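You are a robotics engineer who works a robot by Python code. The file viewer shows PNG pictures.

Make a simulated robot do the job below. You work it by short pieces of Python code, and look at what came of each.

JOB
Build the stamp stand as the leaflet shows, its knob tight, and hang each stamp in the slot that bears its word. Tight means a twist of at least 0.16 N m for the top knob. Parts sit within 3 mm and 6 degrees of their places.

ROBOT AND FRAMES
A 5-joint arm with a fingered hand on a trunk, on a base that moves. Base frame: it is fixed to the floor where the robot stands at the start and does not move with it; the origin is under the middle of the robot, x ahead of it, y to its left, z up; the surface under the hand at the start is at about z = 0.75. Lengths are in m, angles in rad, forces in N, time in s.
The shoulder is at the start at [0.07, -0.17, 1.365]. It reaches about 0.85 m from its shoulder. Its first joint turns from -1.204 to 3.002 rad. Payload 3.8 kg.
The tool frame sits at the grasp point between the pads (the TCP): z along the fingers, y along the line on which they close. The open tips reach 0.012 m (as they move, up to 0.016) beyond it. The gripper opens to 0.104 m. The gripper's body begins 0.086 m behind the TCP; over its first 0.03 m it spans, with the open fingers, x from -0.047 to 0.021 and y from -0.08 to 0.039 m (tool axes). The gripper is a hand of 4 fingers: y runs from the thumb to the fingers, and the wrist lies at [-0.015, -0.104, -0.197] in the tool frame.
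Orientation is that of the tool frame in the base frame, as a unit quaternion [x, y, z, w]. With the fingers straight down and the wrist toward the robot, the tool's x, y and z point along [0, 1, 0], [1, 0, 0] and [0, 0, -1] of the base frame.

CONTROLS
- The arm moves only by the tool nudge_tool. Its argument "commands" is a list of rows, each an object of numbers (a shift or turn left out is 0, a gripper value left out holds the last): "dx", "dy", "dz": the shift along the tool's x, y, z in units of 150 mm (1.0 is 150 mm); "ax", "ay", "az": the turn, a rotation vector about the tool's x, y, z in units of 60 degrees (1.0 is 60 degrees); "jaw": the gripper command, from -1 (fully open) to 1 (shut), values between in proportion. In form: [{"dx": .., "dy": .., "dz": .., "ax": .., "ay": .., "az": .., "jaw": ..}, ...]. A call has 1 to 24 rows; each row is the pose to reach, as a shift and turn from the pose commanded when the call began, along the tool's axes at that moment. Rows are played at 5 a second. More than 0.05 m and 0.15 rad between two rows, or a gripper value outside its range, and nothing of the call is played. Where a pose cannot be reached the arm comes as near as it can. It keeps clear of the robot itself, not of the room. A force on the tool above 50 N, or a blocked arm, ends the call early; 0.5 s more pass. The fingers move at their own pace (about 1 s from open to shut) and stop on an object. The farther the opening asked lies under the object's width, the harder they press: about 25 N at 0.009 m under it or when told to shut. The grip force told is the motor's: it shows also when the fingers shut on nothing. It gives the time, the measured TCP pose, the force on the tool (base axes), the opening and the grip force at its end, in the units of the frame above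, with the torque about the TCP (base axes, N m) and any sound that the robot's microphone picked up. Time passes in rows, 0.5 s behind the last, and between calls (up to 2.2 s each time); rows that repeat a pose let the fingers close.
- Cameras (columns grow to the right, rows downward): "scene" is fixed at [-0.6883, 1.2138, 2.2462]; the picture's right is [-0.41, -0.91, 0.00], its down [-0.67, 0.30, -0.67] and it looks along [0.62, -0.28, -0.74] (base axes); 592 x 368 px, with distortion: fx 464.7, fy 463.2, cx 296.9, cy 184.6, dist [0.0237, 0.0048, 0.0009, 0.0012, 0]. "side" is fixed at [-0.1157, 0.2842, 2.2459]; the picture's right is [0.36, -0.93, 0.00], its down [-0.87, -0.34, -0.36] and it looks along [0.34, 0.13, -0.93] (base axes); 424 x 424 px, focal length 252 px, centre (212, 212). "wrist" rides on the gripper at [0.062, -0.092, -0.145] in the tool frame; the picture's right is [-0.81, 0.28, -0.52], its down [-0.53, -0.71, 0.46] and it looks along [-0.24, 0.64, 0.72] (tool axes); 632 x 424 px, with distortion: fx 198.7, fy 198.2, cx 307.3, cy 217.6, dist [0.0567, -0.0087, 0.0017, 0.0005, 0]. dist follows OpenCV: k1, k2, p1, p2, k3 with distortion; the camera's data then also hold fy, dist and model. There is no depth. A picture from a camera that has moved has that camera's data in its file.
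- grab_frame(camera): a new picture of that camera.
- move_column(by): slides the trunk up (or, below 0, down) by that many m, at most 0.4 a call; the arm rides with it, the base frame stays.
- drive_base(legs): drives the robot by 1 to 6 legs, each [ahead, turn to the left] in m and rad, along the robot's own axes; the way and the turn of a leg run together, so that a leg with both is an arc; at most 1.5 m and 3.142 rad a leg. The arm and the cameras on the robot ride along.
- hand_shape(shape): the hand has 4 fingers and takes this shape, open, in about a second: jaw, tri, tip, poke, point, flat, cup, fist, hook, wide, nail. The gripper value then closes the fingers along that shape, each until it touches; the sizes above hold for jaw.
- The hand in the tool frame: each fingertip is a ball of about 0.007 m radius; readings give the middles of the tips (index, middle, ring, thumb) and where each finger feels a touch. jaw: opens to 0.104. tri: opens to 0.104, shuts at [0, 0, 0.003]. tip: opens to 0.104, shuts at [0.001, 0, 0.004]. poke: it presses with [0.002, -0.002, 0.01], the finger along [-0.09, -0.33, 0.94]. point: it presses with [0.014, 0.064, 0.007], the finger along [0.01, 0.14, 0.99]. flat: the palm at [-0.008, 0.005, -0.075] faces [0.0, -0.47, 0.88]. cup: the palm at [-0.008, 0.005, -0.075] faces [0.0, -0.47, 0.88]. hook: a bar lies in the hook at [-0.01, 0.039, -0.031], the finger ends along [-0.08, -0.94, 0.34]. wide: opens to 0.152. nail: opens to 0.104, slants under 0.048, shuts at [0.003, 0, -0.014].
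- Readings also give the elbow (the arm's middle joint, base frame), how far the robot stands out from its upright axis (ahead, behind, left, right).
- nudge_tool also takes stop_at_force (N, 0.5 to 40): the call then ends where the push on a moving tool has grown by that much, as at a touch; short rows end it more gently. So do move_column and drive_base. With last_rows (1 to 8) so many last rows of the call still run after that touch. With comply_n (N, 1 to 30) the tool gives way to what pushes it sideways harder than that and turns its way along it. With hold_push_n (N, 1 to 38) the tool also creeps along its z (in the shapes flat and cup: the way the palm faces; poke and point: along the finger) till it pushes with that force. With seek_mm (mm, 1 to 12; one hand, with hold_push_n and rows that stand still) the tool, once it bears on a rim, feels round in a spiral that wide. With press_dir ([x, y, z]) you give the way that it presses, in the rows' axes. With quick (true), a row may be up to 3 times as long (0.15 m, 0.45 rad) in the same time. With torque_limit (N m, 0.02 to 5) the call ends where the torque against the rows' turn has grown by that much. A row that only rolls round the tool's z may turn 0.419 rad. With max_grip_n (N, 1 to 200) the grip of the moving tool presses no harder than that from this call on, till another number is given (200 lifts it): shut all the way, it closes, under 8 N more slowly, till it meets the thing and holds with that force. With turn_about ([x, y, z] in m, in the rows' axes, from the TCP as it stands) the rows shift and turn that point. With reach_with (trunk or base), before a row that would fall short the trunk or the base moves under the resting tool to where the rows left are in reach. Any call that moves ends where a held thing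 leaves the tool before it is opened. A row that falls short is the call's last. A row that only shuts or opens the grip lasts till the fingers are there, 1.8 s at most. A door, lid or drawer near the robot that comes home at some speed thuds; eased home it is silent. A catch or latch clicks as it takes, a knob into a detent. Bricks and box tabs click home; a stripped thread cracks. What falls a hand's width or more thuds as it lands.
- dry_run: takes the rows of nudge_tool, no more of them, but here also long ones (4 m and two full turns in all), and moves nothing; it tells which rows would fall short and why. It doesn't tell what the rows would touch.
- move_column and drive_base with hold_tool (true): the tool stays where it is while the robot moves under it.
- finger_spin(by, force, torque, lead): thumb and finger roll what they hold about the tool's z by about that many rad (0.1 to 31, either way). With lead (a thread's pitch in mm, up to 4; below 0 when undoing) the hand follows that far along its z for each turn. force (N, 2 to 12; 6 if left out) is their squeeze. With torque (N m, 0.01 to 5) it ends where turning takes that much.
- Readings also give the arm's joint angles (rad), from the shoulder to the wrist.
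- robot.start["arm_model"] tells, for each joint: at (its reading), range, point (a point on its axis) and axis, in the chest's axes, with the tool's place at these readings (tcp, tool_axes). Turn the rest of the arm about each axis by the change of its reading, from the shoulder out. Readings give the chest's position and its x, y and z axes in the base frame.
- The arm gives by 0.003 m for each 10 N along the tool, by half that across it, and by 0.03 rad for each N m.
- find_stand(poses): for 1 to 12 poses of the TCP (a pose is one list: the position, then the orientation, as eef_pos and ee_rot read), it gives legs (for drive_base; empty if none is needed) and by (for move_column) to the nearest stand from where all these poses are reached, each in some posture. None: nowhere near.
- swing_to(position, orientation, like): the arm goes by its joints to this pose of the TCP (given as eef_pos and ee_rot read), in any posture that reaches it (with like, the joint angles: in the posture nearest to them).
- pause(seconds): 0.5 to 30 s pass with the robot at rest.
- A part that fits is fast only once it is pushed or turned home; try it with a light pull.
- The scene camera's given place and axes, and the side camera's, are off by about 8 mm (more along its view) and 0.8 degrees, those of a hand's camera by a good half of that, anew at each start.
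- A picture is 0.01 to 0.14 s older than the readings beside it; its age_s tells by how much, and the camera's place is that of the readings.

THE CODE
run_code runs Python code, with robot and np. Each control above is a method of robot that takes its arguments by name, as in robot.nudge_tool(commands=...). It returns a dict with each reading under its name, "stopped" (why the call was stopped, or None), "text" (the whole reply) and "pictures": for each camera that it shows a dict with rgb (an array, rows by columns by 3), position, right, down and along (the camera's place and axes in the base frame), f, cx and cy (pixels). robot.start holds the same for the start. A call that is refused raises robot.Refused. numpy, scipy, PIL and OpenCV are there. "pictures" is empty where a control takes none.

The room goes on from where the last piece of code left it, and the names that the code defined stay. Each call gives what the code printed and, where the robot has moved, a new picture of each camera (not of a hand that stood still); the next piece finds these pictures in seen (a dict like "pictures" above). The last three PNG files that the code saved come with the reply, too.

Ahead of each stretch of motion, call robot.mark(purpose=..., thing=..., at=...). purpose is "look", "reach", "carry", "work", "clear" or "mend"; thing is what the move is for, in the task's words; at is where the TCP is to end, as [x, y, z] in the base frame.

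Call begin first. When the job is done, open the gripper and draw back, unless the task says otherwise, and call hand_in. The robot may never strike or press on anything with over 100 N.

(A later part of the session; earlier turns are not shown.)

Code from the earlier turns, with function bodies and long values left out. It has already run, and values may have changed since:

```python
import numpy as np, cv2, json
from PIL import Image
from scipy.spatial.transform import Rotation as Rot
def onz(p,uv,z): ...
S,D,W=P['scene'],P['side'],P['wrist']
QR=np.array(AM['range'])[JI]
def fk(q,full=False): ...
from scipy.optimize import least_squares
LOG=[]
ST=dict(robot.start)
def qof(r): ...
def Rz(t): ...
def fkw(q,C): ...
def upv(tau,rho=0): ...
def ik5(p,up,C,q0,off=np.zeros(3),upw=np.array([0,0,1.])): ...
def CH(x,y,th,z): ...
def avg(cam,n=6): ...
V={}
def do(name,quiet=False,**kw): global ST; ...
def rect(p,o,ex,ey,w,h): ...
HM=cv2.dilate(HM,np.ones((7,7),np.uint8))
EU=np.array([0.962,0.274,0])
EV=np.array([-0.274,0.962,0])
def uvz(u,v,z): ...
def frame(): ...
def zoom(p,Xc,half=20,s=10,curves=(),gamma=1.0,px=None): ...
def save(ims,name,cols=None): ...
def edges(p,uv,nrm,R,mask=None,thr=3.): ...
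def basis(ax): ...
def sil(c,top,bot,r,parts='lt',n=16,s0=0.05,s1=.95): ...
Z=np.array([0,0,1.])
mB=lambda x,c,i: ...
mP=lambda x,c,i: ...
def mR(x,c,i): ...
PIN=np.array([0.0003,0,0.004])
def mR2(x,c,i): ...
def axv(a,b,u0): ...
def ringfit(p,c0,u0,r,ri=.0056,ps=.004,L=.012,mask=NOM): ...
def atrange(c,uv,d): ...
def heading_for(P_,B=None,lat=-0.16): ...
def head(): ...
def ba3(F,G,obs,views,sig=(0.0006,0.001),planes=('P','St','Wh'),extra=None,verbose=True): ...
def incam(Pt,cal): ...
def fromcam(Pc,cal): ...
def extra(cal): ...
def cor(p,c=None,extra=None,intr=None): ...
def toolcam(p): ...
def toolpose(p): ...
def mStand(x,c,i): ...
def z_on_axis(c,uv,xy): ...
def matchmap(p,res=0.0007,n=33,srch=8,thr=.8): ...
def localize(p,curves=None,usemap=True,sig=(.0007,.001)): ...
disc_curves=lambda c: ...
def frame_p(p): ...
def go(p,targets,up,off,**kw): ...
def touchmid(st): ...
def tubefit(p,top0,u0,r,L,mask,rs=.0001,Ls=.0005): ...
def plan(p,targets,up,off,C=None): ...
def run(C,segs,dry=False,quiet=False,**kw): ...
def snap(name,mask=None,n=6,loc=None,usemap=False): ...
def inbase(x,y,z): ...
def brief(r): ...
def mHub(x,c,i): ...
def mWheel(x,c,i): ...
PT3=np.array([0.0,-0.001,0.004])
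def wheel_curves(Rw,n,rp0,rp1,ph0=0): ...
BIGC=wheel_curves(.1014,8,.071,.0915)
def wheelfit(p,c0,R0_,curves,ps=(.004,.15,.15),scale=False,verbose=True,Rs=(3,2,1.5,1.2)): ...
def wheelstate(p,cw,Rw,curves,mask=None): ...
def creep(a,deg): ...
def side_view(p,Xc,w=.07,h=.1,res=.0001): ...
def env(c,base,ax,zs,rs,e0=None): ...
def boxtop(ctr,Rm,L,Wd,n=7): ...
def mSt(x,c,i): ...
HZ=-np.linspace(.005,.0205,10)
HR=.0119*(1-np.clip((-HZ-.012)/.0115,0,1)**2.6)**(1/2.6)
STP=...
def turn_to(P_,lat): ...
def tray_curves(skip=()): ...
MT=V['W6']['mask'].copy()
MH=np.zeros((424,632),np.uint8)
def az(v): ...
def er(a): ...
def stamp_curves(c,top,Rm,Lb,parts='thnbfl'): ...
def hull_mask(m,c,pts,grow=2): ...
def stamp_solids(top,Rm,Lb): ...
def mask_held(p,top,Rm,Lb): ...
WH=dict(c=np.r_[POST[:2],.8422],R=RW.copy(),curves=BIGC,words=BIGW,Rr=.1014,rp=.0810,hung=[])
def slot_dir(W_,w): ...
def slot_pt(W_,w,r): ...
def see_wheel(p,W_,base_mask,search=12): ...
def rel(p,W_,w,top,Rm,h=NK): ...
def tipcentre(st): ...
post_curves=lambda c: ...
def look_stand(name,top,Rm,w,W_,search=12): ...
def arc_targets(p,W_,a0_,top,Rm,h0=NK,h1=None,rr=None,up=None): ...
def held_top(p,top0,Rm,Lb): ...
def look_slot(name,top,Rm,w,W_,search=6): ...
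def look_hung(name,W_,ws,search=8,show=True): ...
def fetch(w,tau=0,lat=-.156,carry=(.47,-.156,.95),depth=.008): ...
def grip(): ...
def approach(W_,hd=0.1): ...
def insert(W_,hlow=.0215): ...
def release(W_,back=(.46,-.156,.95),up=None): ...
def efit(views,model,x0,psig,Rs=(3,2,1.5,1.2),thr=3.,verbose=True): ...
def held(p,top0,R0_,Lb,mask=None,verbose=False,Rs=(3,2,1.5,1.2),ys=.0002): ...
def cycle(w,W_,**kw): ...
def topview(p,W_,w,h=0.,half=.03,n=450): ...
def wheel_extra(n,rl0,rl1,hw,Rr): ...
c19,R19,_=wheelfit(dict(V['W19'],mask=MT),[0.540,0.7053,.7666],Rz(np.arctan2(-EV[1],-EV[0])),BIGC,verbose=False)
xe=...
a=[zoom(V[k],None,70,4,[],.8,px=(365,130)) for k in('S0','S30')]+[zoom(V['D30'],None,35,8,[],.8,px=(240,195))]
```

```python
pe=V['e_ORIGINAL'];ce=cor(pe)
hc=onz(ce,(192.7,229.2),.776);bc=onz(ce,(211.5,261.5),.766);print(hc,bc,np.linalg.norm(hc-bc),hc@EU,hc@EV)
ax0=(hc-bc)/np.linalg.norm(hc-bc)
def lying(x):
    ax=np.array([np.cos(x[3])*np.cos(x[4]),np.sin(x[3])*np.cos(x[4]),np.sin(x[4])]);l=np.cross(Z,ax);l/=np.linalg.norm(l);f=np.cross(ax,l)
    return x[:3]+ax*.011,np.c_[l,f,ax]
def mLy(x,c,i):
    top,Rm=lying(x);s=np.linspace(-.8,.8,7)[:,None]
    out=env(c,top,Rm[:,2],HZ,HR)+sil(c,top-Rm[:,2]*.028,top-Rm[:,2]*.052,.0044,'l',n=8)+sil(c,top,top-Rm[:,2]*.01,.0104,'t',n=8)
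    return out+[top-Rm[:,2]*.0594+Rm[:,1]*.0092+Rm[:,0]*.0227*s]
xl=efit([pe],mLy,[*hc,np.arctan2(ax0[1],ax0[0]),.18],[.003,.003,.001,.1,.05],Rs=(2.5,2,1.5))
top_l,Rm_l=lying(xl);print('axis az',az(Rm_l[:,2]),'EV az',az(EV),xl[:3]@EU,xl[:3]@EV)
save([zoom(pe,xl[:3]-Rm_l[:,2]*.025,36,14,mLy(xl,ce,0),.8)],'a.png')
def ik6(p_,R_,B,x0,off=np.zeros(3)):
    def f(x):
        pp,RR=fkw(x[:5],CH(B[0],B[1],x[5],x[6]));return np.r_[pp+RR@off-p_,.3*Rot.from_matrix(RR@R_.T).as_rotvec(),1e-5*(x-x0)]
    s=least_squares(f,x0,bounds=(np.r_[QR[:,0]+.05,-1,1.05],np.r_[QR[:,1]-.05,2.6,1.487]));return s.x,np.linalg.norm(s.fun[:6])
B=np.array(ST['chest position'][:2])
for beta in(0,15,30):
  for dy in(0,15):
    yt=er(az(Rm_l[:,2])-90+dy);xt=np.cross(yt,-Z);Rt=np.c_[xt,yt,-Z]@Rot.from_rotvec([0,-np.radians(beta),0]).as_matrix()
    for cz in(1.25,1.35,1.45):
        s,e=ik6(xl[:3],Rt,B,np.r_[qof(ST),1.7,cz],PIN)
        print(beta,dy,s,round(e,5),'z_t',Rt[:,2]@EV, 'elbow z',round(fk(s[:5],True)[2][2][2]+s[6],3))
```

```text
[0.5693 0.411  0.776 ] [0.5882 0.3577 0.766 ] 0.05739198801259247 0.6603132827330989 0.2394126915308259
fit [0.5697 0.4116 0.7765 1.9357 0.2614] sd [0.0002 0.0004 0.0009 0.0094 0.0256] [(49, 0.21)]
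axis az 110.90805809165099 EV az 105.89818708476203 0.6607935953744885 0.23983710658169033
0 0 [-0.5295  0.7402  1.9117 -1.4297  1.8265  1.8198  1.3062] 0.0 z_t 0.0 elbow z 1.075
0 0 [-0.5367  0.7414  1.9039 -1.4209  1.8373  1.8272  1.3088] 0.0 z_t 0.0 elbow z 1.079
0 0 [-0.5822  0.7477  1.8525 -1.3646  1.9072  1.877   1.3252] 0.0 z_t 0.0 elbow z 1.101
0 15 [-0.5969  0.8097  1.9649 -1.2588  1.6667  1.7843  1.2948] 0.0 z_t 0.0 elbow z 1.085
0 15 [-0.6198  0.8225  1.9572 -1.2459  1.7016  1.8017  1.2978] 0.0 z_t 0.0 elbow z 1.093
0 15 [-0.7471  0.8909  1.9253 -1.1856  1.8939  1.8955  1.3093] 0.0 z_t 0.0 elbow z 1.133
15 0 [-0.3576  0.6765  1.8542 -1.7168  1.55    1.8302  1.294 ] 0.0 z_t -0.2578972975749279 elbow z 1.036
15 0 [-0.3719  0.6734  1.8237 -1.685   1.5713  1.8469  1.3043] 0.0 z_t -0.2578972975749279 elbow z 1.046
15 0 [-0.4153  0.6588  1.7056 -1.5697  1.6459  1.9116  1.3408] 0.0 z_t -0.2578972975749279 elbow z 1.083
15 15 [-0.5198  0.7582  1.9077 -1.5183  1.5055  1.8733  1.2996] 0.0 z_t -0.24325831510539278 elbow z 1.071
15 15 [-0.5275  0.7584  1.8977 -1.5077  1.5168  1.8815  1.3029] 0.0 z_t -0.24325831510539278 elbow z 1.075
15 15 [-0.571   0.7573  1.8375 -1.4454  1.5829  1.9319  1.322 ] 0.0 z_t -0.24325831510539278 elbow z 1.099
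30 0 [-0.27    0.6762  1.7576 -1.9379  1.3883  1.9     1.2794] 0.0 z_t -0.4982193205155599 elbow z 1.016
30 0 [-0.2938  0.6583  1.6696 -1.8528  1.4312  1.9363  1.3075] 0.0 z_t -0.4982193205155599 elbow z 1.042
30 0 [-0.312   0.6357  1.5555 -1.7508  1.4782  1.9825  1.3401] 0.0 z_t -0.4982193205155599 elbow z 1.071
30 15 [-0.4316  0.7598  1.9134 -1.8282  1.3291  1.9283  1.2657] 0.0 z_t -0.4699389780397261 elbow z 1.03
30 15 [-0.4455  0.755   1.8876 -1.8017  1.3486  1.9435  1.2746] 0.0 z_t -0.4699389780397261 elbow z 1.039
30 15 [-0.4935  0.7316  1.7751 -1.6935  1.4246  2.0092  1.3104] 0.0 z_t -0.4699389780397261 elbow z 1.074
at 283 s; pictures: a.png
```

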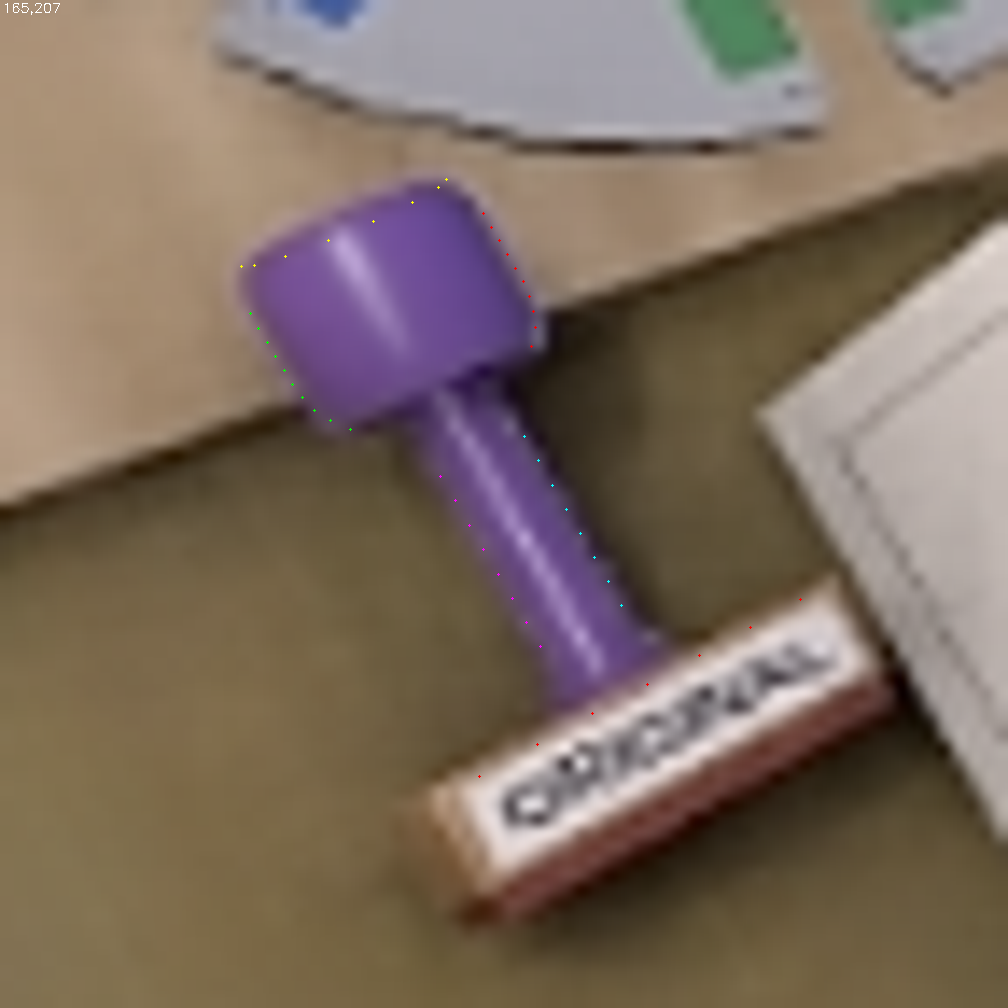

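```python
HZ=-np.linspace(.003,.018,10);HR=.0119-.0009*((-HZ-.010)/.008)**2;HANG=.0205
for z in(.15,.2):
    print(z,[onz(S,(380+u/3,v/3),z)[:2] for u,v in((217,935),(267,1000),(418,947))])
print([onz(S,(380+u/3,v/3),.75)[:2] for u,v in((372,662),(440,727),(612,652))],[onz(S,(380+u/3,v/3),.85)[:2] for u,v in((372,662),(440,727),(612,652))])
def ik6h(p_,R_,B,x0,off,hd):
    def f(x):
        pp,RR=fkw(x[:5],CH(B[0],B[1],hd,x[5]));return np.r_[pp+RR@off-p_,.3*Rot.from_matrix(RR@R_.T).as_rotvec()]
    s=least_squares(f,x0,bounds=(np.r_[QR[:,0]+.03,1.05],np.r_[QR[:,1]-.03,1.487]));return s.x,np.linalg.norm(s.fun)
PT2=np.array([0.001,-0.002,0.004])
for beta in(15,20):
  for hd in(1.65,1.7,1.75,1.8):
    yt=er(az(Rm_l[:,2])-90+3);xt=np.cross(yt,-Z);Rt=np.c_[xt,yt,-Z]@Rot.from_rotvec([0,-np.radians(beta),0]).as_matrix()
    s,e=ik6h(xl[:3],Rt,B,np.r_[-.3,.6,1.9,-1.7,1.5,1.28],PT2,hd);print(beta,hd,s,round(e,5),'elbow',fkw(s[:5],CH(*B,hd,s[5]))[0][2].round(3),CH(*B,hd,s[5])[0]+Rz(hd)@fk(s[:5],True)[2][2])
```

```text
0.15 [array([-0.0149,  0.0838]), array([-0.1365,  0.0808]), array([-0.1611, -0.197 ])]
0.2 [array([-0.031 ,  0.1107]), array([-0.1497,  0.1078]), array([-0.1736, -0.1634])]
[array([ 0.0362, -0.0298]), array([-0.0836, -0.0363]), array([-0.0802, -0.3342])] [array([-0.0123,  0.0533]), array([-0.124 ,  0.0473]), array([-0.1208, -0.2308])]
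15 1.65 [-0.1498  0.6737  2.1114 -1.9771  1.2404  1.1894] 0.00979 elbow 0.781 [0.5679 0.1367 0.9228]
15 1.7 [-0.2047  0.6959  2.0965 -1.966   1.3155  1.2011] 0.0 elbow 0.781 [0.5705 0.1426 0.9401]
15 1.75 [-0.2888  0.6972  2.0065 -1.8426  1.4077  1.2413] 0.0 elbow 0.781 [0.5694 0.14   0.9835]
15 1.8 [-0.3508  0.6948  1.9197 -1.7386  1.485   1.2751] 0.0 elbow 0.781 [0.5674 0.1429 1.0201]
20 1.65 [-0.1313  0.6654  2.052  -1.9771  1.1792  1.1988] 0.0238 elbow 0.78 [0.5653 0.1413 0.9303]
20 1.7 [-0.1781  0.6863  2.0399 -1.9771  1.2473  1.2079] 0.01273 elbow 0.781 [0.5671 0.1488 0.9443]
20 1.75 [-0.2251  0.7037  2.027  -1.9771  1.3152  1.2169] 0.00173 elbow 0.781 [0.5681 0.1569 0.9581]
20 1.8 [-0.2936  0.6993  1.943  -1.8749  1.3966  1.2523] 0.0 elbow 0.781 [0.5651 0.1578 0.9952]
at 283 s; pictures: none, as the robot has not moved
```

```python
beta=15;yt=er(az(Rm_l[:,2])-90+3);xt=np.cross(yt,-Z);Rt=np.c_[xt,yt,-Z]@Rot.from_rotvec([0,-np.radians(beta),0]).as_matrix()
s6,e=ik6h(xl[:3],Rt,B,np.r_[-.3,.6,1.9,-1.7,1.5,1.28],PT2,1.78);print(s6,e)
robot.mark(purpose='mend',thing='fallen stamp ORIGINAL',at=[0.57,0.412,0.78])
C=frame()
r=run(C,[([s6[:5]],.04,.025)])
if r and not r['stopped']:
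    r=do('drive_base',legs=[[0.0,float(1.78-head())]])
    r=do('hand_shape',shape='tip')
    p=snap('m1',mask=HM,usemap=True)
    save([zoom(p,xl[:3],45,12,mLy(xl,cor(p),0),.8)],'a.png')
```

```text
[-0.3281  0.6962  1.9542 -1.7784  1.4555  1.2622] 1.753007567430876e-14
t=286.1 p=[0.7096, -0.0423, 0.9054] F=[0.6, 0.1, 0.2] T=[-0.02, -0.01, 0.04] gap=0.0392 grip=0.2 xyh=[0.1926, 0.0458, 0.843] q [-0.325  0.696  1.953 -1.784  1.456] cz 1.3872  
  rows 8 tcp [ 0.7108 -0.0424  0.9052] err mm [ 1.0651  0.1989 -0.7801]
t=288.8 p=[0.5717, 0.4135, 0.9047] F=[0.1, 0.4, -0.8] T=[-0.03, -0.01, -0.02] gap=0.0392 grip=0.1 xyh=[0.192, 0.0495, 1.779] q [-0.326  0.696  1.957 -1.78   1.452] cz 1.3866  
t=289.7 p=[0.5718, 0.4133, 0.9046] F=[0.2, 0.5, 0.2] T=[-0.02, 0.04, -0.01] gap=0.0993 grip=0.0 xyh=[0.192, 0.0495, 1.779] q [-0.326  0.696  1.957 -1.78   1.452] cz 1.3866  
loc [ 0.0017  0.0008  0.0013  0.0009  0.0001 -0.0007] 62 0.06 0
at 290 s; pictures: scene, wrist, side, a.png
```

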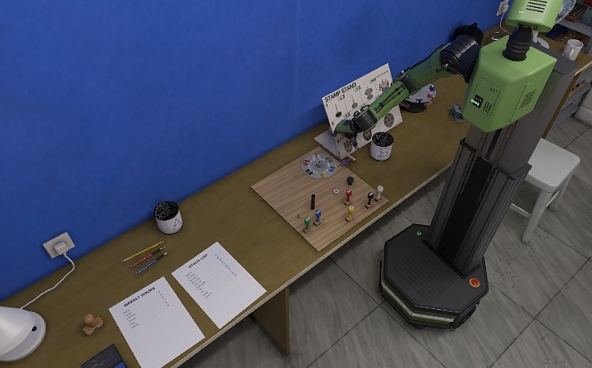

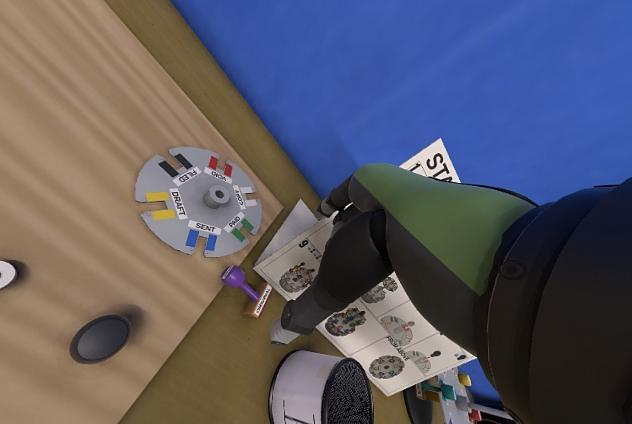

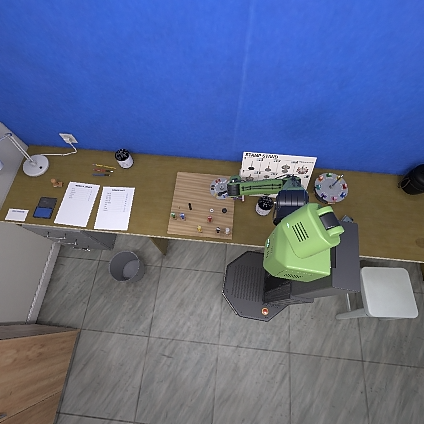

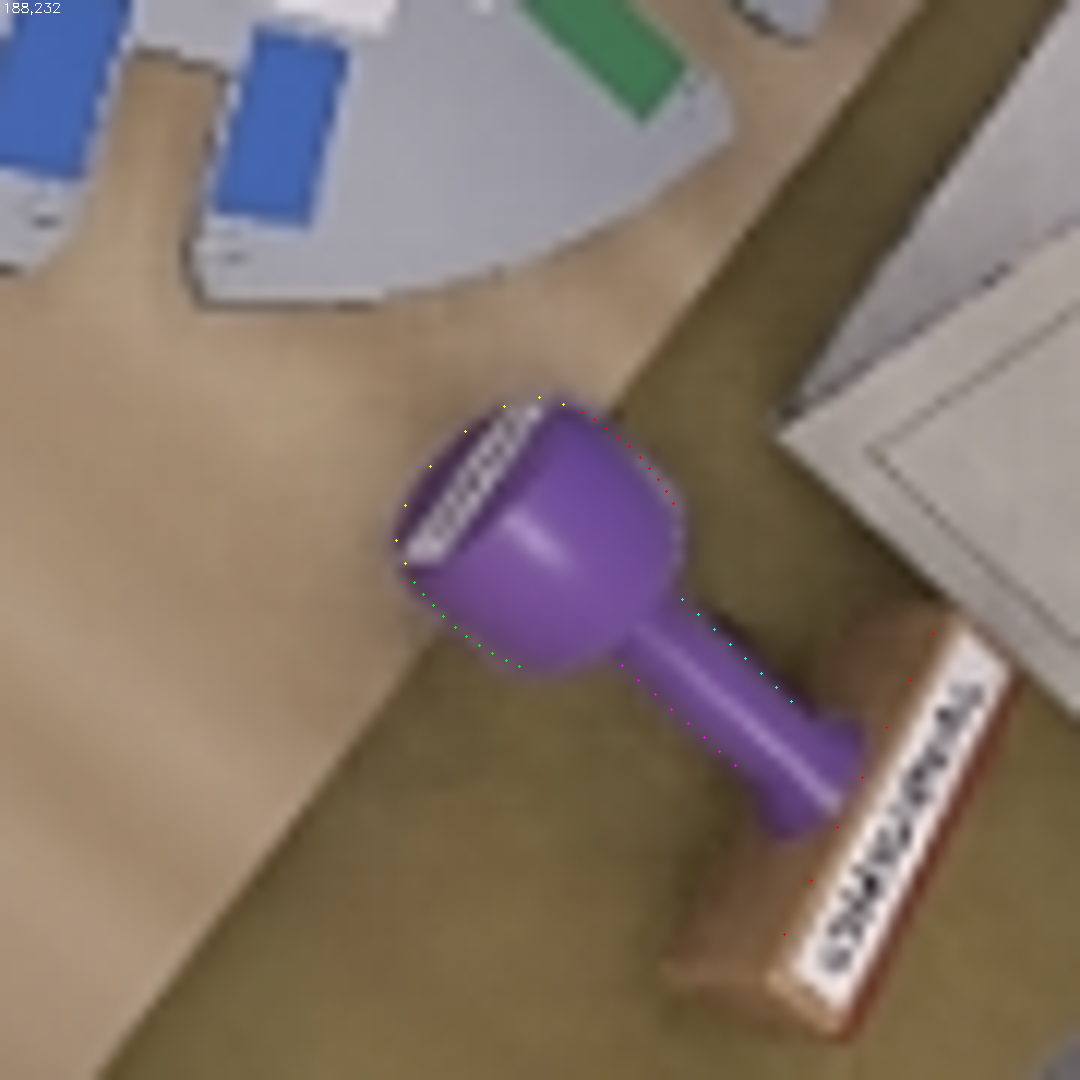

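```python
xl=efit([pe,p],mLy,xl,[.002,.002,.002,.05,.05],Rs=(1.5,1.2));top_l,Rm_l=lying(xl);hcen=top_l-Rm_l[:,2]*.010
t,R=toolpose(p);print('pinch-head',(t+R@PT2-hcen)*1000,hcen)
C,ql=plan(p,[np.r_[hcen[:2],(t+R@PT2)[2]-.012]],R.T@Z,PT2)
r=run(C,[(ql,.037,.004),('wait',1,.037)])
r=do('move_column',by=float(hcen[2]+.025-(t+R@PT2)[2]+.012))
p=snap('m2',mask=V['W6']['mask'],usemap=True);t,R=toolpose(p)
x2=efit([p],mLy,xl,[.001,.001,.0003,.02,.02],Rs=(1.5,1.2));tl2,Rl2=lying(x2);hcen=tl2-Rl2[:,2]*.010
print('pinch-head',(t+R@PT2-hcen)*1000,'in tool',R.T@(hcen-t),R.T@Rl2[:,2],r['fingertips'])
save([zoom(p,xl[:3],45,9,mLy(x2,cor(p),0),.8),cv2.resize(rect(cor(p),tl2+Rl2[:,0]*.014+Rl2[:,1]*.014,-Rl2[:,0]*.028,-Rl2[:,1]*.028,300,300),(810,810))],'a.png')
```

```text
fit [0.5691 0.4104 0.7791 1.9301 0.2422] sd [0.0002 0.0002 0.0005 0.0057 0.0118] [(50, 0.22), (51, 0.23)]
pinch-head [  1.2815  -0.6024 123.5219] [0.5687 0.4113 0.7793]
t=291.2 p=[0.5687, 0.4141, 0.893] F=[-0.3, 0.7, 0.6] T=[-0.02, -0.02, -0.01] gap=0.0375 grip=0.1 xyh=[0.192, 0.0495, 1.779] q [-0.223  0.632  1.84  -1.899  1.587] cz 1.3866  
  rows 5 tcp [0.5697 0.4124 0.8932] err mm [-1.0234  0.6967 -1.7426]
t=292.8 p=[0.5693, 0.4142, 0.8065] F=[-0.6, 0.0, -0.1] T=[0.0, 0.01, 0.0] gap=0.0365 grip=0.0 xyh=[0.192, 0.0495, 1.779] q [-0.223  0.63   1.836 -1.895  1.587] cz 1.3027  
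loc [ 0.0019  0.001   0.0001 -0.0006  0.      0.0001] 35 0.11 0 
fit [0.5684 0.4108 0.7791 1.9394 0.2246] sd [0.0002 0.0003 0.0003 0.0075 0.0098] [(37, 0.15)]
pinch-head [-0.5547 -0.919  25.5588] in tool [ 0.0084 -0.0012  0.0285] [ 0.8644 -0.2015 -0.4607] [[0.0001, 0.0258, 0.0041], [-0.0092, -0.0042, -0.0462], [-0.0246, -0.0071, -0.0549], [0.0, -0.0261, 0.0036]]
at 293 s; pictures: scene, wrist, side, a.png
```

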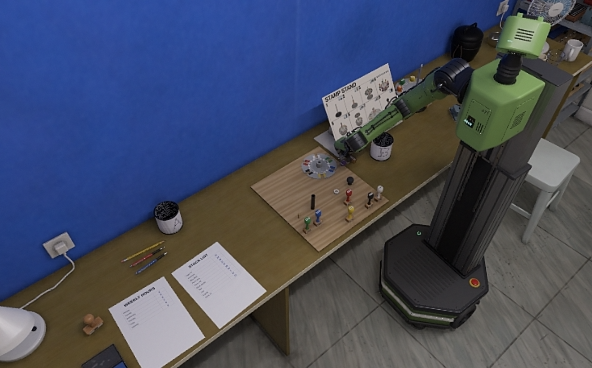

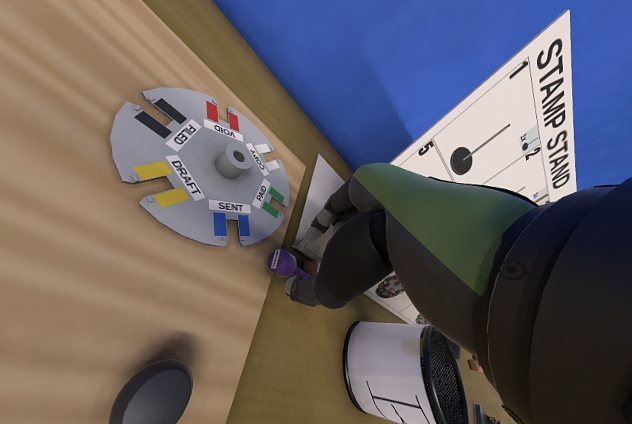

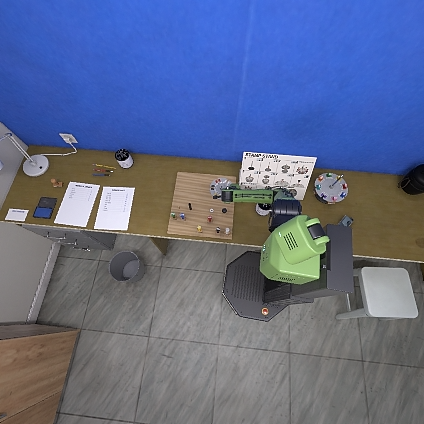

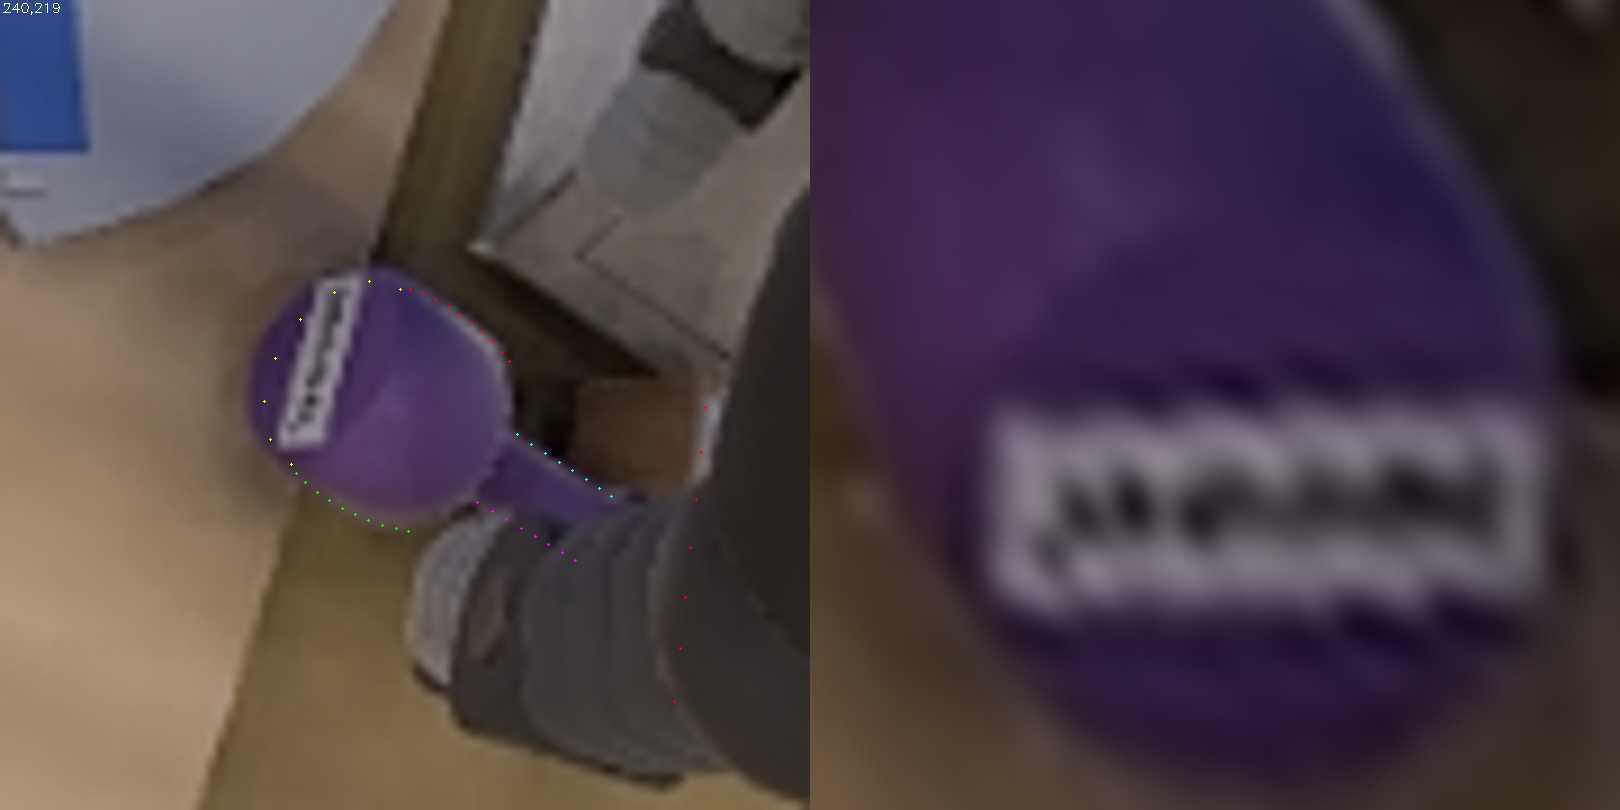

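```python
def mLy2(x,c,i):
    top,Rm=lying(x);return stamp_curves(c,top,Rm,.0227,'thl')+sil(c,top-Rm[:,2]*.030,top-Rm[:,2]*.045,.0044,'l',n=6)
x0=x2.copy();x0[:3]+=R@np.array([.0015,.0015,0])
x2=efit([p],mLy2,x0,[.002,.002,.0007,.04,.04],Rs=(2.5,1.5,1.2));tl2,Rl2=lying(x2);hcen=tl2-Rl2[:,2]*.010
d=t+R@PT2-hcen;print('pinch-head',d*1000,'in tool',R.T@np.r_[d[:2],0]*1000,R.T@Rl2[:,2])
save([zoom(p,xl[:3],30,12,mLy2(x2,cor(p),0),.7)],'a.png')
```

```text
fit [0.5682 0.4132 0.7787 1.9088 0.1813] sd [0.0004 0.0003 0.0006 0.008  0.0122] [(70, 0.27)]
pinch-head [-0.4067 -3.4114 25.9645] in tool [-3.1889 -0.9493  0.8562] [ 0.8891 -0.1736 -0.4235]
at 293 s; pictures: a.png
```

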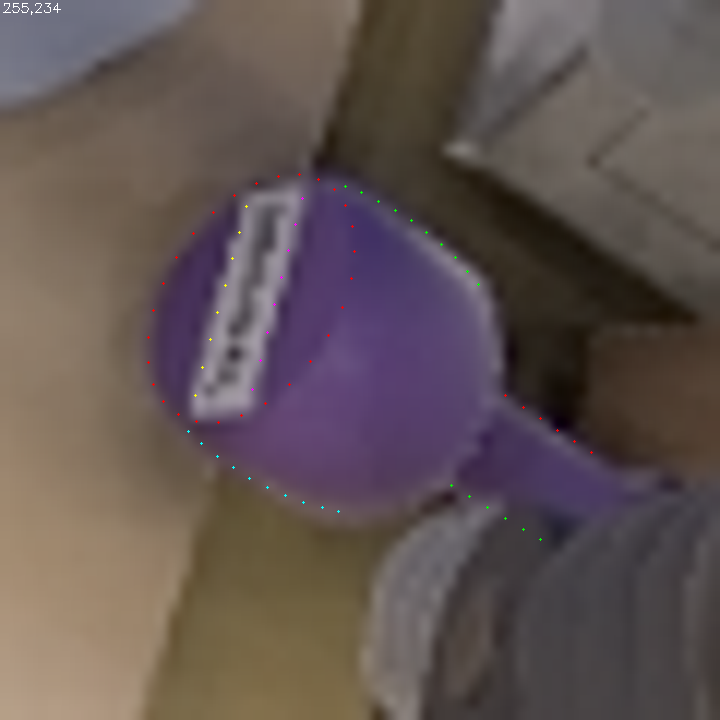

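```python
hcen=hcen-Rl2[:,2]*.0005
C=frame_p(p);yt=er(az(Rl2[:,2])-90-2);xt=np.cross(yt,-Z);Rt=np.c_[xt,yt,-Z]@Rot.from_rotvec([0,-np.radians(15),0]).as_matrix()
s6,e=ik6h(hcen,Rt,C[0][:2],np.r_[qof(ST),1.28],PT2,np.arctan2(C[1][1,0],C[1][0,0]));print(s6,e,s6[5]-C[0][2])
r=run(C,[([s6[:5]],.037,.004)])
r=do('move_column',by=float(s6[5]-C[0][2]),stop_at_force=2)
p=snap('m3',mask=V['W6']['mask'],usemap=True);t,R=toolpose(p)
x3=efit([p],mLy2,x2,[.001,.001,.0003,.02,.02],Rs=(2,1.2));tl2,Rl2=lying(x3);hcen=tl2-Rl2[:,2]*.010
print('head in tool',R.T@(hcen-t),R.T@Rl2[:,2],r['fingertips'])
save([zoom(p,xl[:3],40,9,mLy2(x3,cor(p),0),.7)],'a.png')
```

```text
[-0.2677  0.6676  1.912  -1.8535  1.5044  1.2647] 6.564638702322681e-11 -0.039159520449074
t=293.8 p=[0.5677, 0.4158, 0.8197] F=[-0.8, 0.9, -0.5] T=[-0.02, 0.01, 0.0] gap=0.0365 grip=0.0 xyh=[0.192, 0.0495, 1.779] q [-0.265  0.667  1.909 -1.857  1.501] cz 1.3027  
  rows 4 tcp [0.5702 0.4163 0.822 ] err mm [ 0.2315  1.9628 -0.122 ]
t=296.8 p=[0.5694, 0.4166, 0.78] F=[0.7, 0.3, 0.6] T=[-0.01, 0.02, 0.01] gap=0.0365 grip=0.0 xyh=[0.192, 0.0495, 1.779] q [-0.265  0.667  1.911 -1.859  1.503] cz 1.2627  
loc [ 0.0018  0.0022  0.0001 -0.     -0.0003 -0.0014] 22 0.11 0 
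fit [0.5677 0.4132 0.7787 1.8913 0.1802] sd [0.0003 0.0002 0.0003 0.0098 0.0095] [(61, 0.22)]
head in tool [ 0.0015 -0.0031  0.0037] [ 0.9026 -0.0211 -0.4301] [[0.0001, 0.0258, 0.0041], [-0.0092, -0.0042, -0.0462], [-0.0246, -0.0071, -0.0549], [0.0, -0.0261, 0.0036]]
at 297 s; pictures: scene, wrist, side, a.png
```

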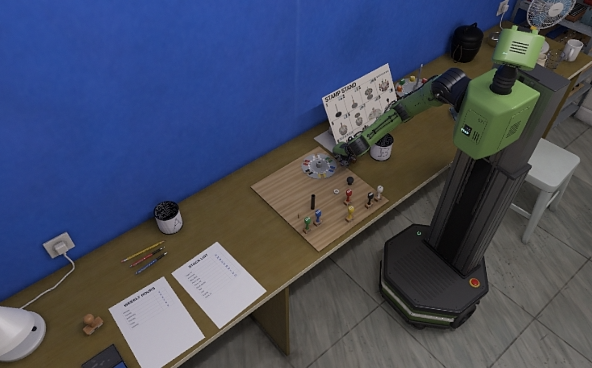

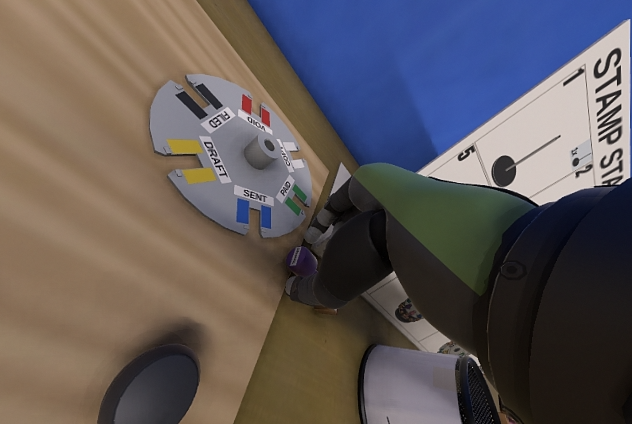

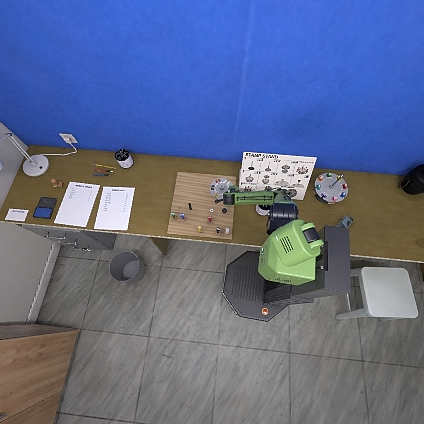

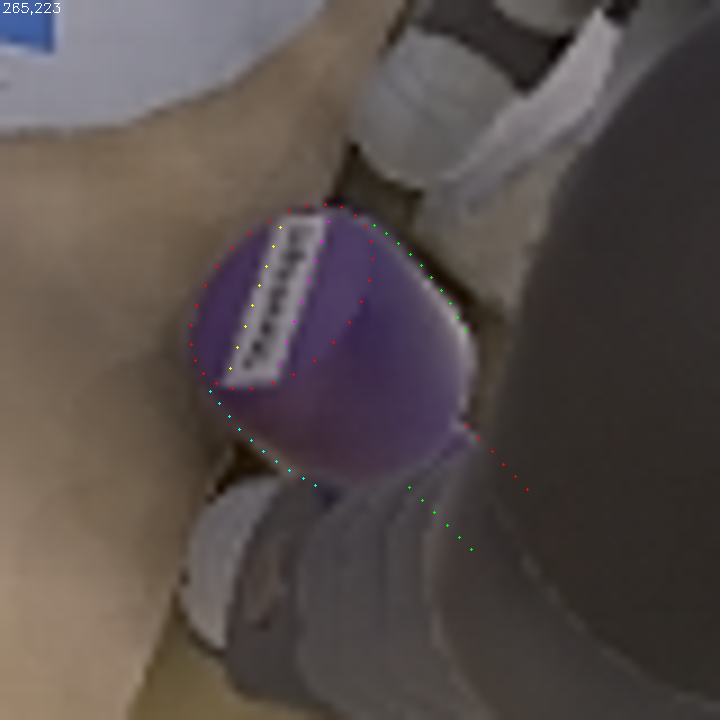

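```python
r=do('nudge_tool',commands=[{'jaw':1.0},{'jaw':1.0}],max_grip_n=8);print(r['fingertips'])
pm=snap('m4',mask=MH,n=3)
if r.get('touch') and r['touch'][0] and r['touch'][3]:
    r=do('move_column',by=0.075);print(r['fingertips'])
p=snap('m5',mask=MH)
V['S31']=avg('scene',8)
save([zoom(pm,None,40,6,[],.7,px=(305,268)),zoom(p,None,40,6,[],.7,px=(305,268)),zoom(V['S31'],None,24,10,[],.7,px=(345,150))],'a.png')
```

```text
t=298.7 p=[0.5692, 0.4165, 0.7801] F=[0.2, -0.4, 0.9] Fm=[-0.07, -0.02, 0.12] T=[-0.01, 0.01, 0.03] gap=0.018 grip=7.7 xyh=[0.192, 0.0495, 1.779] touch=[[0.0012, 0.013, 0.005], None, None, [0.0015, -0.0092, 0.0036]] q [-0.265  0.667  1.911 -1.859  1.503] cz 1.2627  
[[0.0012, 0.0189, 0.0044], [-0.0093, -0.0032, -0.0549], [-0.0252, -0.0063, -0.063], [-0.0004, -0.0142, 0.003]]
t=300.1 p=[0.5706, 0.4168, 0.8549] F=[0.5, -0.4, -0.6] T=[0.0, 0.0, 0.02] gap=0.0175 grip=7.2 xyh=[0.192, 0.0495, 1.779] touch=[[0.0008, 0.0132, 0.0054], None, None, [0.0012, -0.0087, 0.0036]] q [-0.265  0.667  1.911 -1.859  1.503] cz 1.3366  
[[-0.0008, 0.0175, 0.0039], [-0.0091, -0.0016, -0.0588], [-0.0248, -0.0053, -0.0658], [-0.0004, -0.0142, 0.003]]
at 300 s; pictures: scene, wrist, side, a.png
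```

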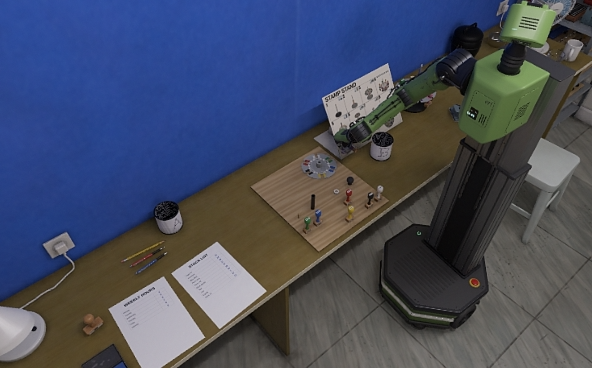

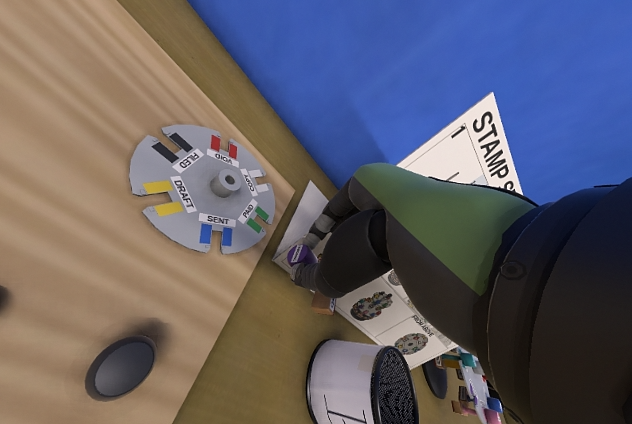

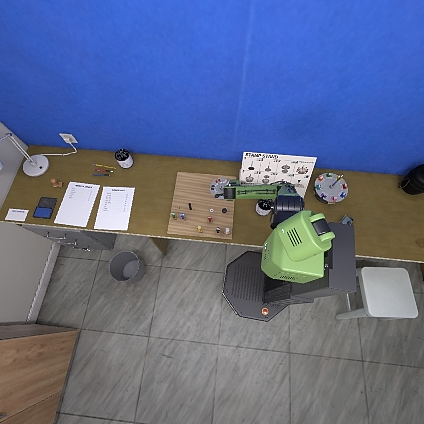

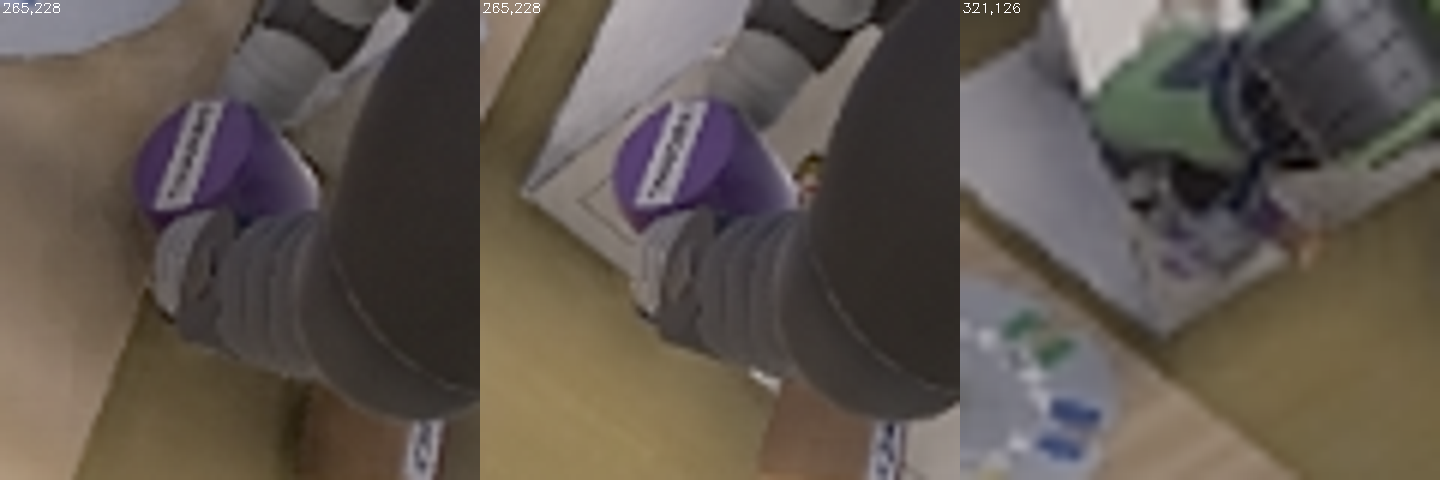

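```python
t3,R3=toolpose(V['m3']);top0=R3.T@(tl2-t3)+[0,.005,0];Rm0=R3.T@Rl2
Rm0=Rot.from_rotvec(np.array([0.43,0,0.9])*np.radians(9)).as_matrix()@Rm0
M5=np.zeros((424,632),np.uint8);cv2.fillPoly(M5,[np.array([(290,266),(298,262),(319,262),(318,250),(312,246),(303,243),(300,238),(320,203),(352,170),(632,170),(632,424),(400,424),(392,275),(345,295),(332,299),(312,290),(290,283)])],1)
def held2(p,top0,R0_,Lb,mask,ps=(.002,.0005,.002,.1,.1,.1),Rs=(4,3,2,1.5)):
    tp=dict(toolcam(p),mask=mask)
    def geo(x):
        Rm=Rot.from_rotvec(x[3:6]).as_matrix()@R0_;return top0-R0_[:,2]*.01+x[:3]+Rm[:,2]*.01,Rm
    def m(x,c,i):
        top,Rm=geo(x);return stamp_curves(c,top,Rm,Lb,'thlb')
    x=efit([tp],m,np.zeros(6),ps,Rs=Rs,thr=3);top,Rm=geo(x);print(top,Rm.T,'head centre',top-Rm[:,2]*.01)
    return top,Rm,zoom(tp,top,45,8,m(x,cor(tp),0),.6,px=(310,278))
top0[1]=.002+Rm0[1,2]*.01
top,Rm,im=held2(p,top0,Rm0,.0227,M5)
def labelimg(c,top,Rm): return cv2.cvtColor(rect(c,top+Rm[:,0]*.011-Rm[:,1]*.002,-Rm[:,0]*.022,Rm[:,1]*.004,220,40),cv2.COLOR_RGB2GRAY).astype(np.float32)
sb_=STP['ORIGINAL'];ref=[labelimg(cor(V[k]),sb_[:3],Rz(sb_[3])) for k in('b_ORIGINAL','a_ORIGINAL','b_ENTERED','b_APPROVED')]
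cur=[labelimg(cor(toolcam(V['m5'])),top,Rm),labelimg(cor(V['m3']),tl2,Rl2)]
e=R19@np.array([np.cos(np.pi*1.5),np.sin(np.pi*1.5),0]);Rw_=np.c_[np.cross(e,Z),e,Z]
wl=cv2.cvtColor(rect(cor(V['W19']),c19+e*.0615+Rw_[:,0]*.022,-Rw_[:,0]*.044,e*.005,220,40),cv2.COLOR_RGB2GRAY).astype(np.float32)
nz=lambda a:np.clip((a-a.min())/(np.ptp(a))*255,0,255).astype(np.uint8)
col=np.vstack([nz(a) for a in [wl,cv2.GaussianBlur(wl,(0,0),6)]+ref+cur]);col=cv2.resize(col,(495,720))
Image.fromarray(np.hstack([im,np.dstack([col]*3)])).save('a.png')
```

```text
fit [-0.0015 -0.0011  0.0049  0.0296  0.0628 -0.0469] sd [0.0002 0.0003 0.0006 0.0199 0.0086 0.0096] [(64, 0.27)]
[0.0088 0.0019 0.0038] [[ 0.0696 -0.993  -0.0957]
 [-0.485   0.0501 -0.8731]
 [ 0.8717  0.1071 -0.4781]] head centre [0.0001 0.0009 0.0085]
at 300 s; pictures: a.png
```

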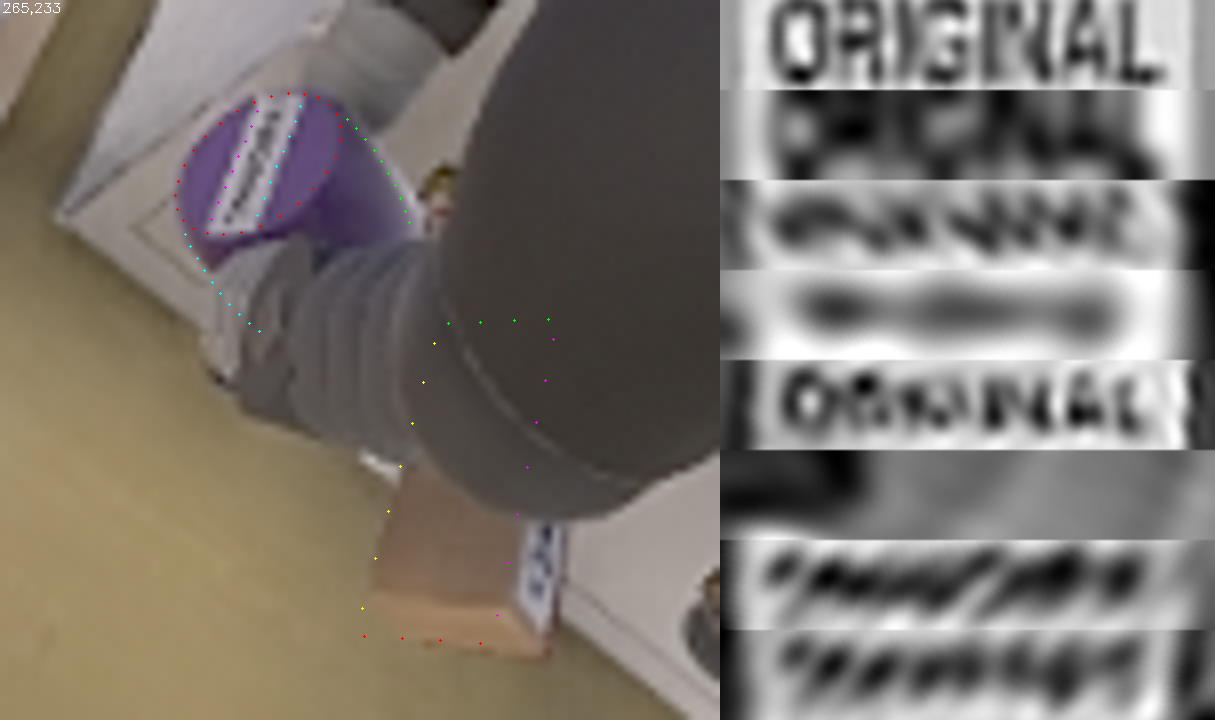

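```python
Rm=Rm@Rz(np.pi)   # word runs the other way: y column is now the front
C=frame_p(V['m5']);hd=np.arctan2(C[1][1,0],C[1][0,0]);Bc=C[0][:2]
footT=top-Rm[:,2]*.073
for u,v in[(.615,.36),(.63,.43),(.66,.45)]:
  for cz in(1.25,1.3366):
    Cc=CH(*Bc,hd,cz);q,e=ik5(uvz(u,v,.7635),Rm[:,2],Cc,np.array([-.4,.6,1.7,-.6,1.8]),footT);pp,RR=fkw(q,Cc);ps_=fk(q,True)[2]
    fr=az(RR@Rm[:,1]);print((u,v),cz,q,round(e,4),'front',round(fr),'wrist',(Cc[0]+Cc[1]@ps_[3]).round(3),'elbow',(Cc[0]+Cc[1]@ps_[2]).round(3))
    for cz2 in(cz,1.387):
        Cc=CH(*Bc,hd,cz2);q2,e=ik5(uvz(u,v,.8275),upv(0),Cc,np.array([-.3,.5,1.7,-1.3,1.2]),PT3);print('      fetch cz',cz2,q2,round(e,4),'front - y_t',round(fr-az(fkw(q2,Cc)[1][:,1]))%360)
```

```text
(0.615, 0.36) 1.25 [-0.5833  1.004   1.4521  0.5433  2.0034] 0.0 front 169 wrist [0.647 0.359 0.9  ] elbow [0.639 0.139 1.082]
      fetch cz 1.25 [-0.1293  0.6239  2.0755 -1.716   1.2975] 0.0 front - y_t 132
      fetch cz 1.387 [-0.2508  0.5242  1.6931 -0.9858  0.9374] 0.0 front - y_t 106
(0.615, 0.36) 1.3366 [-0.4546  0.6993  1.2874  0.4522  1.8224] 0.0 front 154 wrist [0.602 0.324 0.9  ] elbow [0.575 0.113 1.09 ]
      fetch cz 1.3366 [-0.2497  0.5783  1.8659 -1.227   1.0765] 0.0 front - y_t 99
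      fetch cz 1.387 [-0.2508  0.5242  1.6931 -0.9858  0.9374] 0.0 front - y_t 91
(0.63, 0.43) 1.25 [-0.4181  0.8851  1.5095  0.2076  2.0084] 0.0 front 154 wrist [0.598 0.396 0.9  ] elbow [0.613 0.149 1.042]
      fetch cz 1.25 [ 0.0692  0.5571  1.8608 -1.5945  1.0687] 0.0 front - y_t 110
      fetch cz 1.387 [-0.0107  0.4586  1.475  -0.9913  0.8268] 0.0 front - y_t 93
(0.63, 0.43) 1.3366 [-0.2771  0.6219  1.2501  0.2639  1.7987] 0.0 front 145 wrist [0.567 0.382 0.9  ] elbow [0.547 0.149 1.063]
      fetch cz 1.3366 [-0.0111  0.5013  1.6475 -1.2092  0.9251] 0.0 front - y_t 90
      fetch cz 1.387 [-0.0107  0.4586  1.475  -0.9913  0.8268] 0.0 front - y_t 84
(0.66, 0.45) 1.25 [-0.3436  0.8664  1.4469  0.1555  2.0246] 0.0 front 149 wrist [0.603 0.414 0.9  ] elbow [0.606 0.162 1.033]
      fetch cz 1.25 [ 0.159   0.5684  1.7224 -1.571   1.0829] 0.0 front - y_t 109
      fetch cz 1.387 [ 0.089   0.4721  1.337  -0.9764  0.8524] 0.0 front - y_t 92
(0.66, 0.45) 1.3366 [-0.1933  0.6236  1.1556  0.254   1.8154] 0.0 front 142 wrist [0.577 0.404 0.9  ] elbow [0.542 0.171 1.061]
      fetch cz 1.3366 [ 0.0855  0.513   1.5129 -1.1973  0.9488] 0.0 front - y_t 90
      fetch cz 1.387 [ 0.089   0.4721  1.337  -0.9764  0.8524] 0.0 front - y_t 85
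at 300 s; pictures: none, as the robot has not moved
```

```python
SP=uvz(.625,.40,.7635);p=V['m5'];t,R=toolpose(p);hc_t=top-Rm[:,2]*.01;P0=t+R@hc_t;P1=SP+Z*(.063+.014);u0=R.T@Z;u1=Rm[:,2]
ss=np.linspace(0,1,7)[1:];ups=[(u0*(1-s)+u1*s)/np.linalg.norm(u0*(1-s)+u1*s) for s in ss]
C,ql=plan(p,[P0+(P1-P0)*min(1,s*1.15)+Z*.012*np.sin(np.pi*s) for s in ss],ups,hc_t)
for q in ql: ps_=fk(q,True)[2];wr=C[0]+C[1]@ps_[3];print(q,'wrist uvz',round(wr@EU,3),round(wr@EV,3),round(wr[2],3))
robot.mark(purpose='mend',thing='fallen stamp ORIGINAL',at=[float(v) for v in SP+Z*.065])
r=run(C,[(ql,None,.02,.11)])
p=snap('m6',mask=M5,usemap=True)
top,Rm,im=held2(p,top,Rm,.0227,M5,ps=(.001,.0005,.001,.05,.05,.05),Rs=(3,2,1.5));t,R=toolpose(p);print('axis',R@Rm[:,2],'foot',t+R@(top-Rm[:,2]*.073)-SP,r['fingertips'])
V['S32']=avg('scene',8)
save([im,zoom(V['S32'],SP,30,12,[],.7,px=(322,176))],'a.png')
```

```text
[-0.3865  0.7307  2.0155 -1.5905  1.533 ] wrist uvz 0.55 0.25 1.056
[-0.5135  0.8291  2.0393 -1.2535  1.687 ] wrist uvz 0.56 0.22 1.052
[-0.7038  1.0784  1.8461 -0.4225  1.7688] wrist uvz 0.639 0.183 1.031
[-0.5957  0.9427  1.6803 -0.1432  1.8026] wrist uvz 0.656 0.183 0.996
[-0.4633  0.786   1.5106  0.0663  1.8168] wrist uvz 0.656 0.191 0.954
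[-0.3812  0.6968  1.3185  0.3274  1.8461] wrist uvz 0.664 0.184 0.914
t=303.9 p=[0.4966, 0.5488, 0.8448] F=[0.6, -0.3, -0.4] T=[-0.01, 0.02, 0.01] gap=0.0174 grip=8.6 xyh=[0.192, 0.0495, 1.779] touch=[[0.0015, 0.0133, 0.005], None, None, [0.0017, -0.0086, 0.0043]] q [-0.382  0.696  1.323  0.323  1.841] cz 1.3366  
  rows 17 tcp [0.4961 0.5515 0.8453] err mm [-1.2228  0.6568  0.8792]
loc [-0.001   0.0003 -0.0007 -0.0002 -0.0008  0.0001] 2 0.17 0 
fit [-0.0003  0.0002 -0.0011 -0.03   -0.0425 -0.089 ] sd [0.0002 0.0003 0.0005 0.0177 0.0074 0.0106] [(63, 0.23)]
[0.0088 0.0012 0.003 ] [[ 0.0157  0.9978  0.0646]
 [ 0.4423 -0.0649  0.8945]
 [ 0.8967  0.0145 -0.4423]] head centre [-0.0002  0.001   0.0074]
axis [-0.0901 -0.0557  0.9944] foot [0.0043 0.0031 0.0161] [[-0.0001, 0.0166, 0.0038], [-0.0091, -0.0016, -0.0588], [-0.0248, -0.0053, -0.0658], [-0.0004, -0.0142, 0.003]]
at 304 s; pictures: scene, wrist, side, a.png
```

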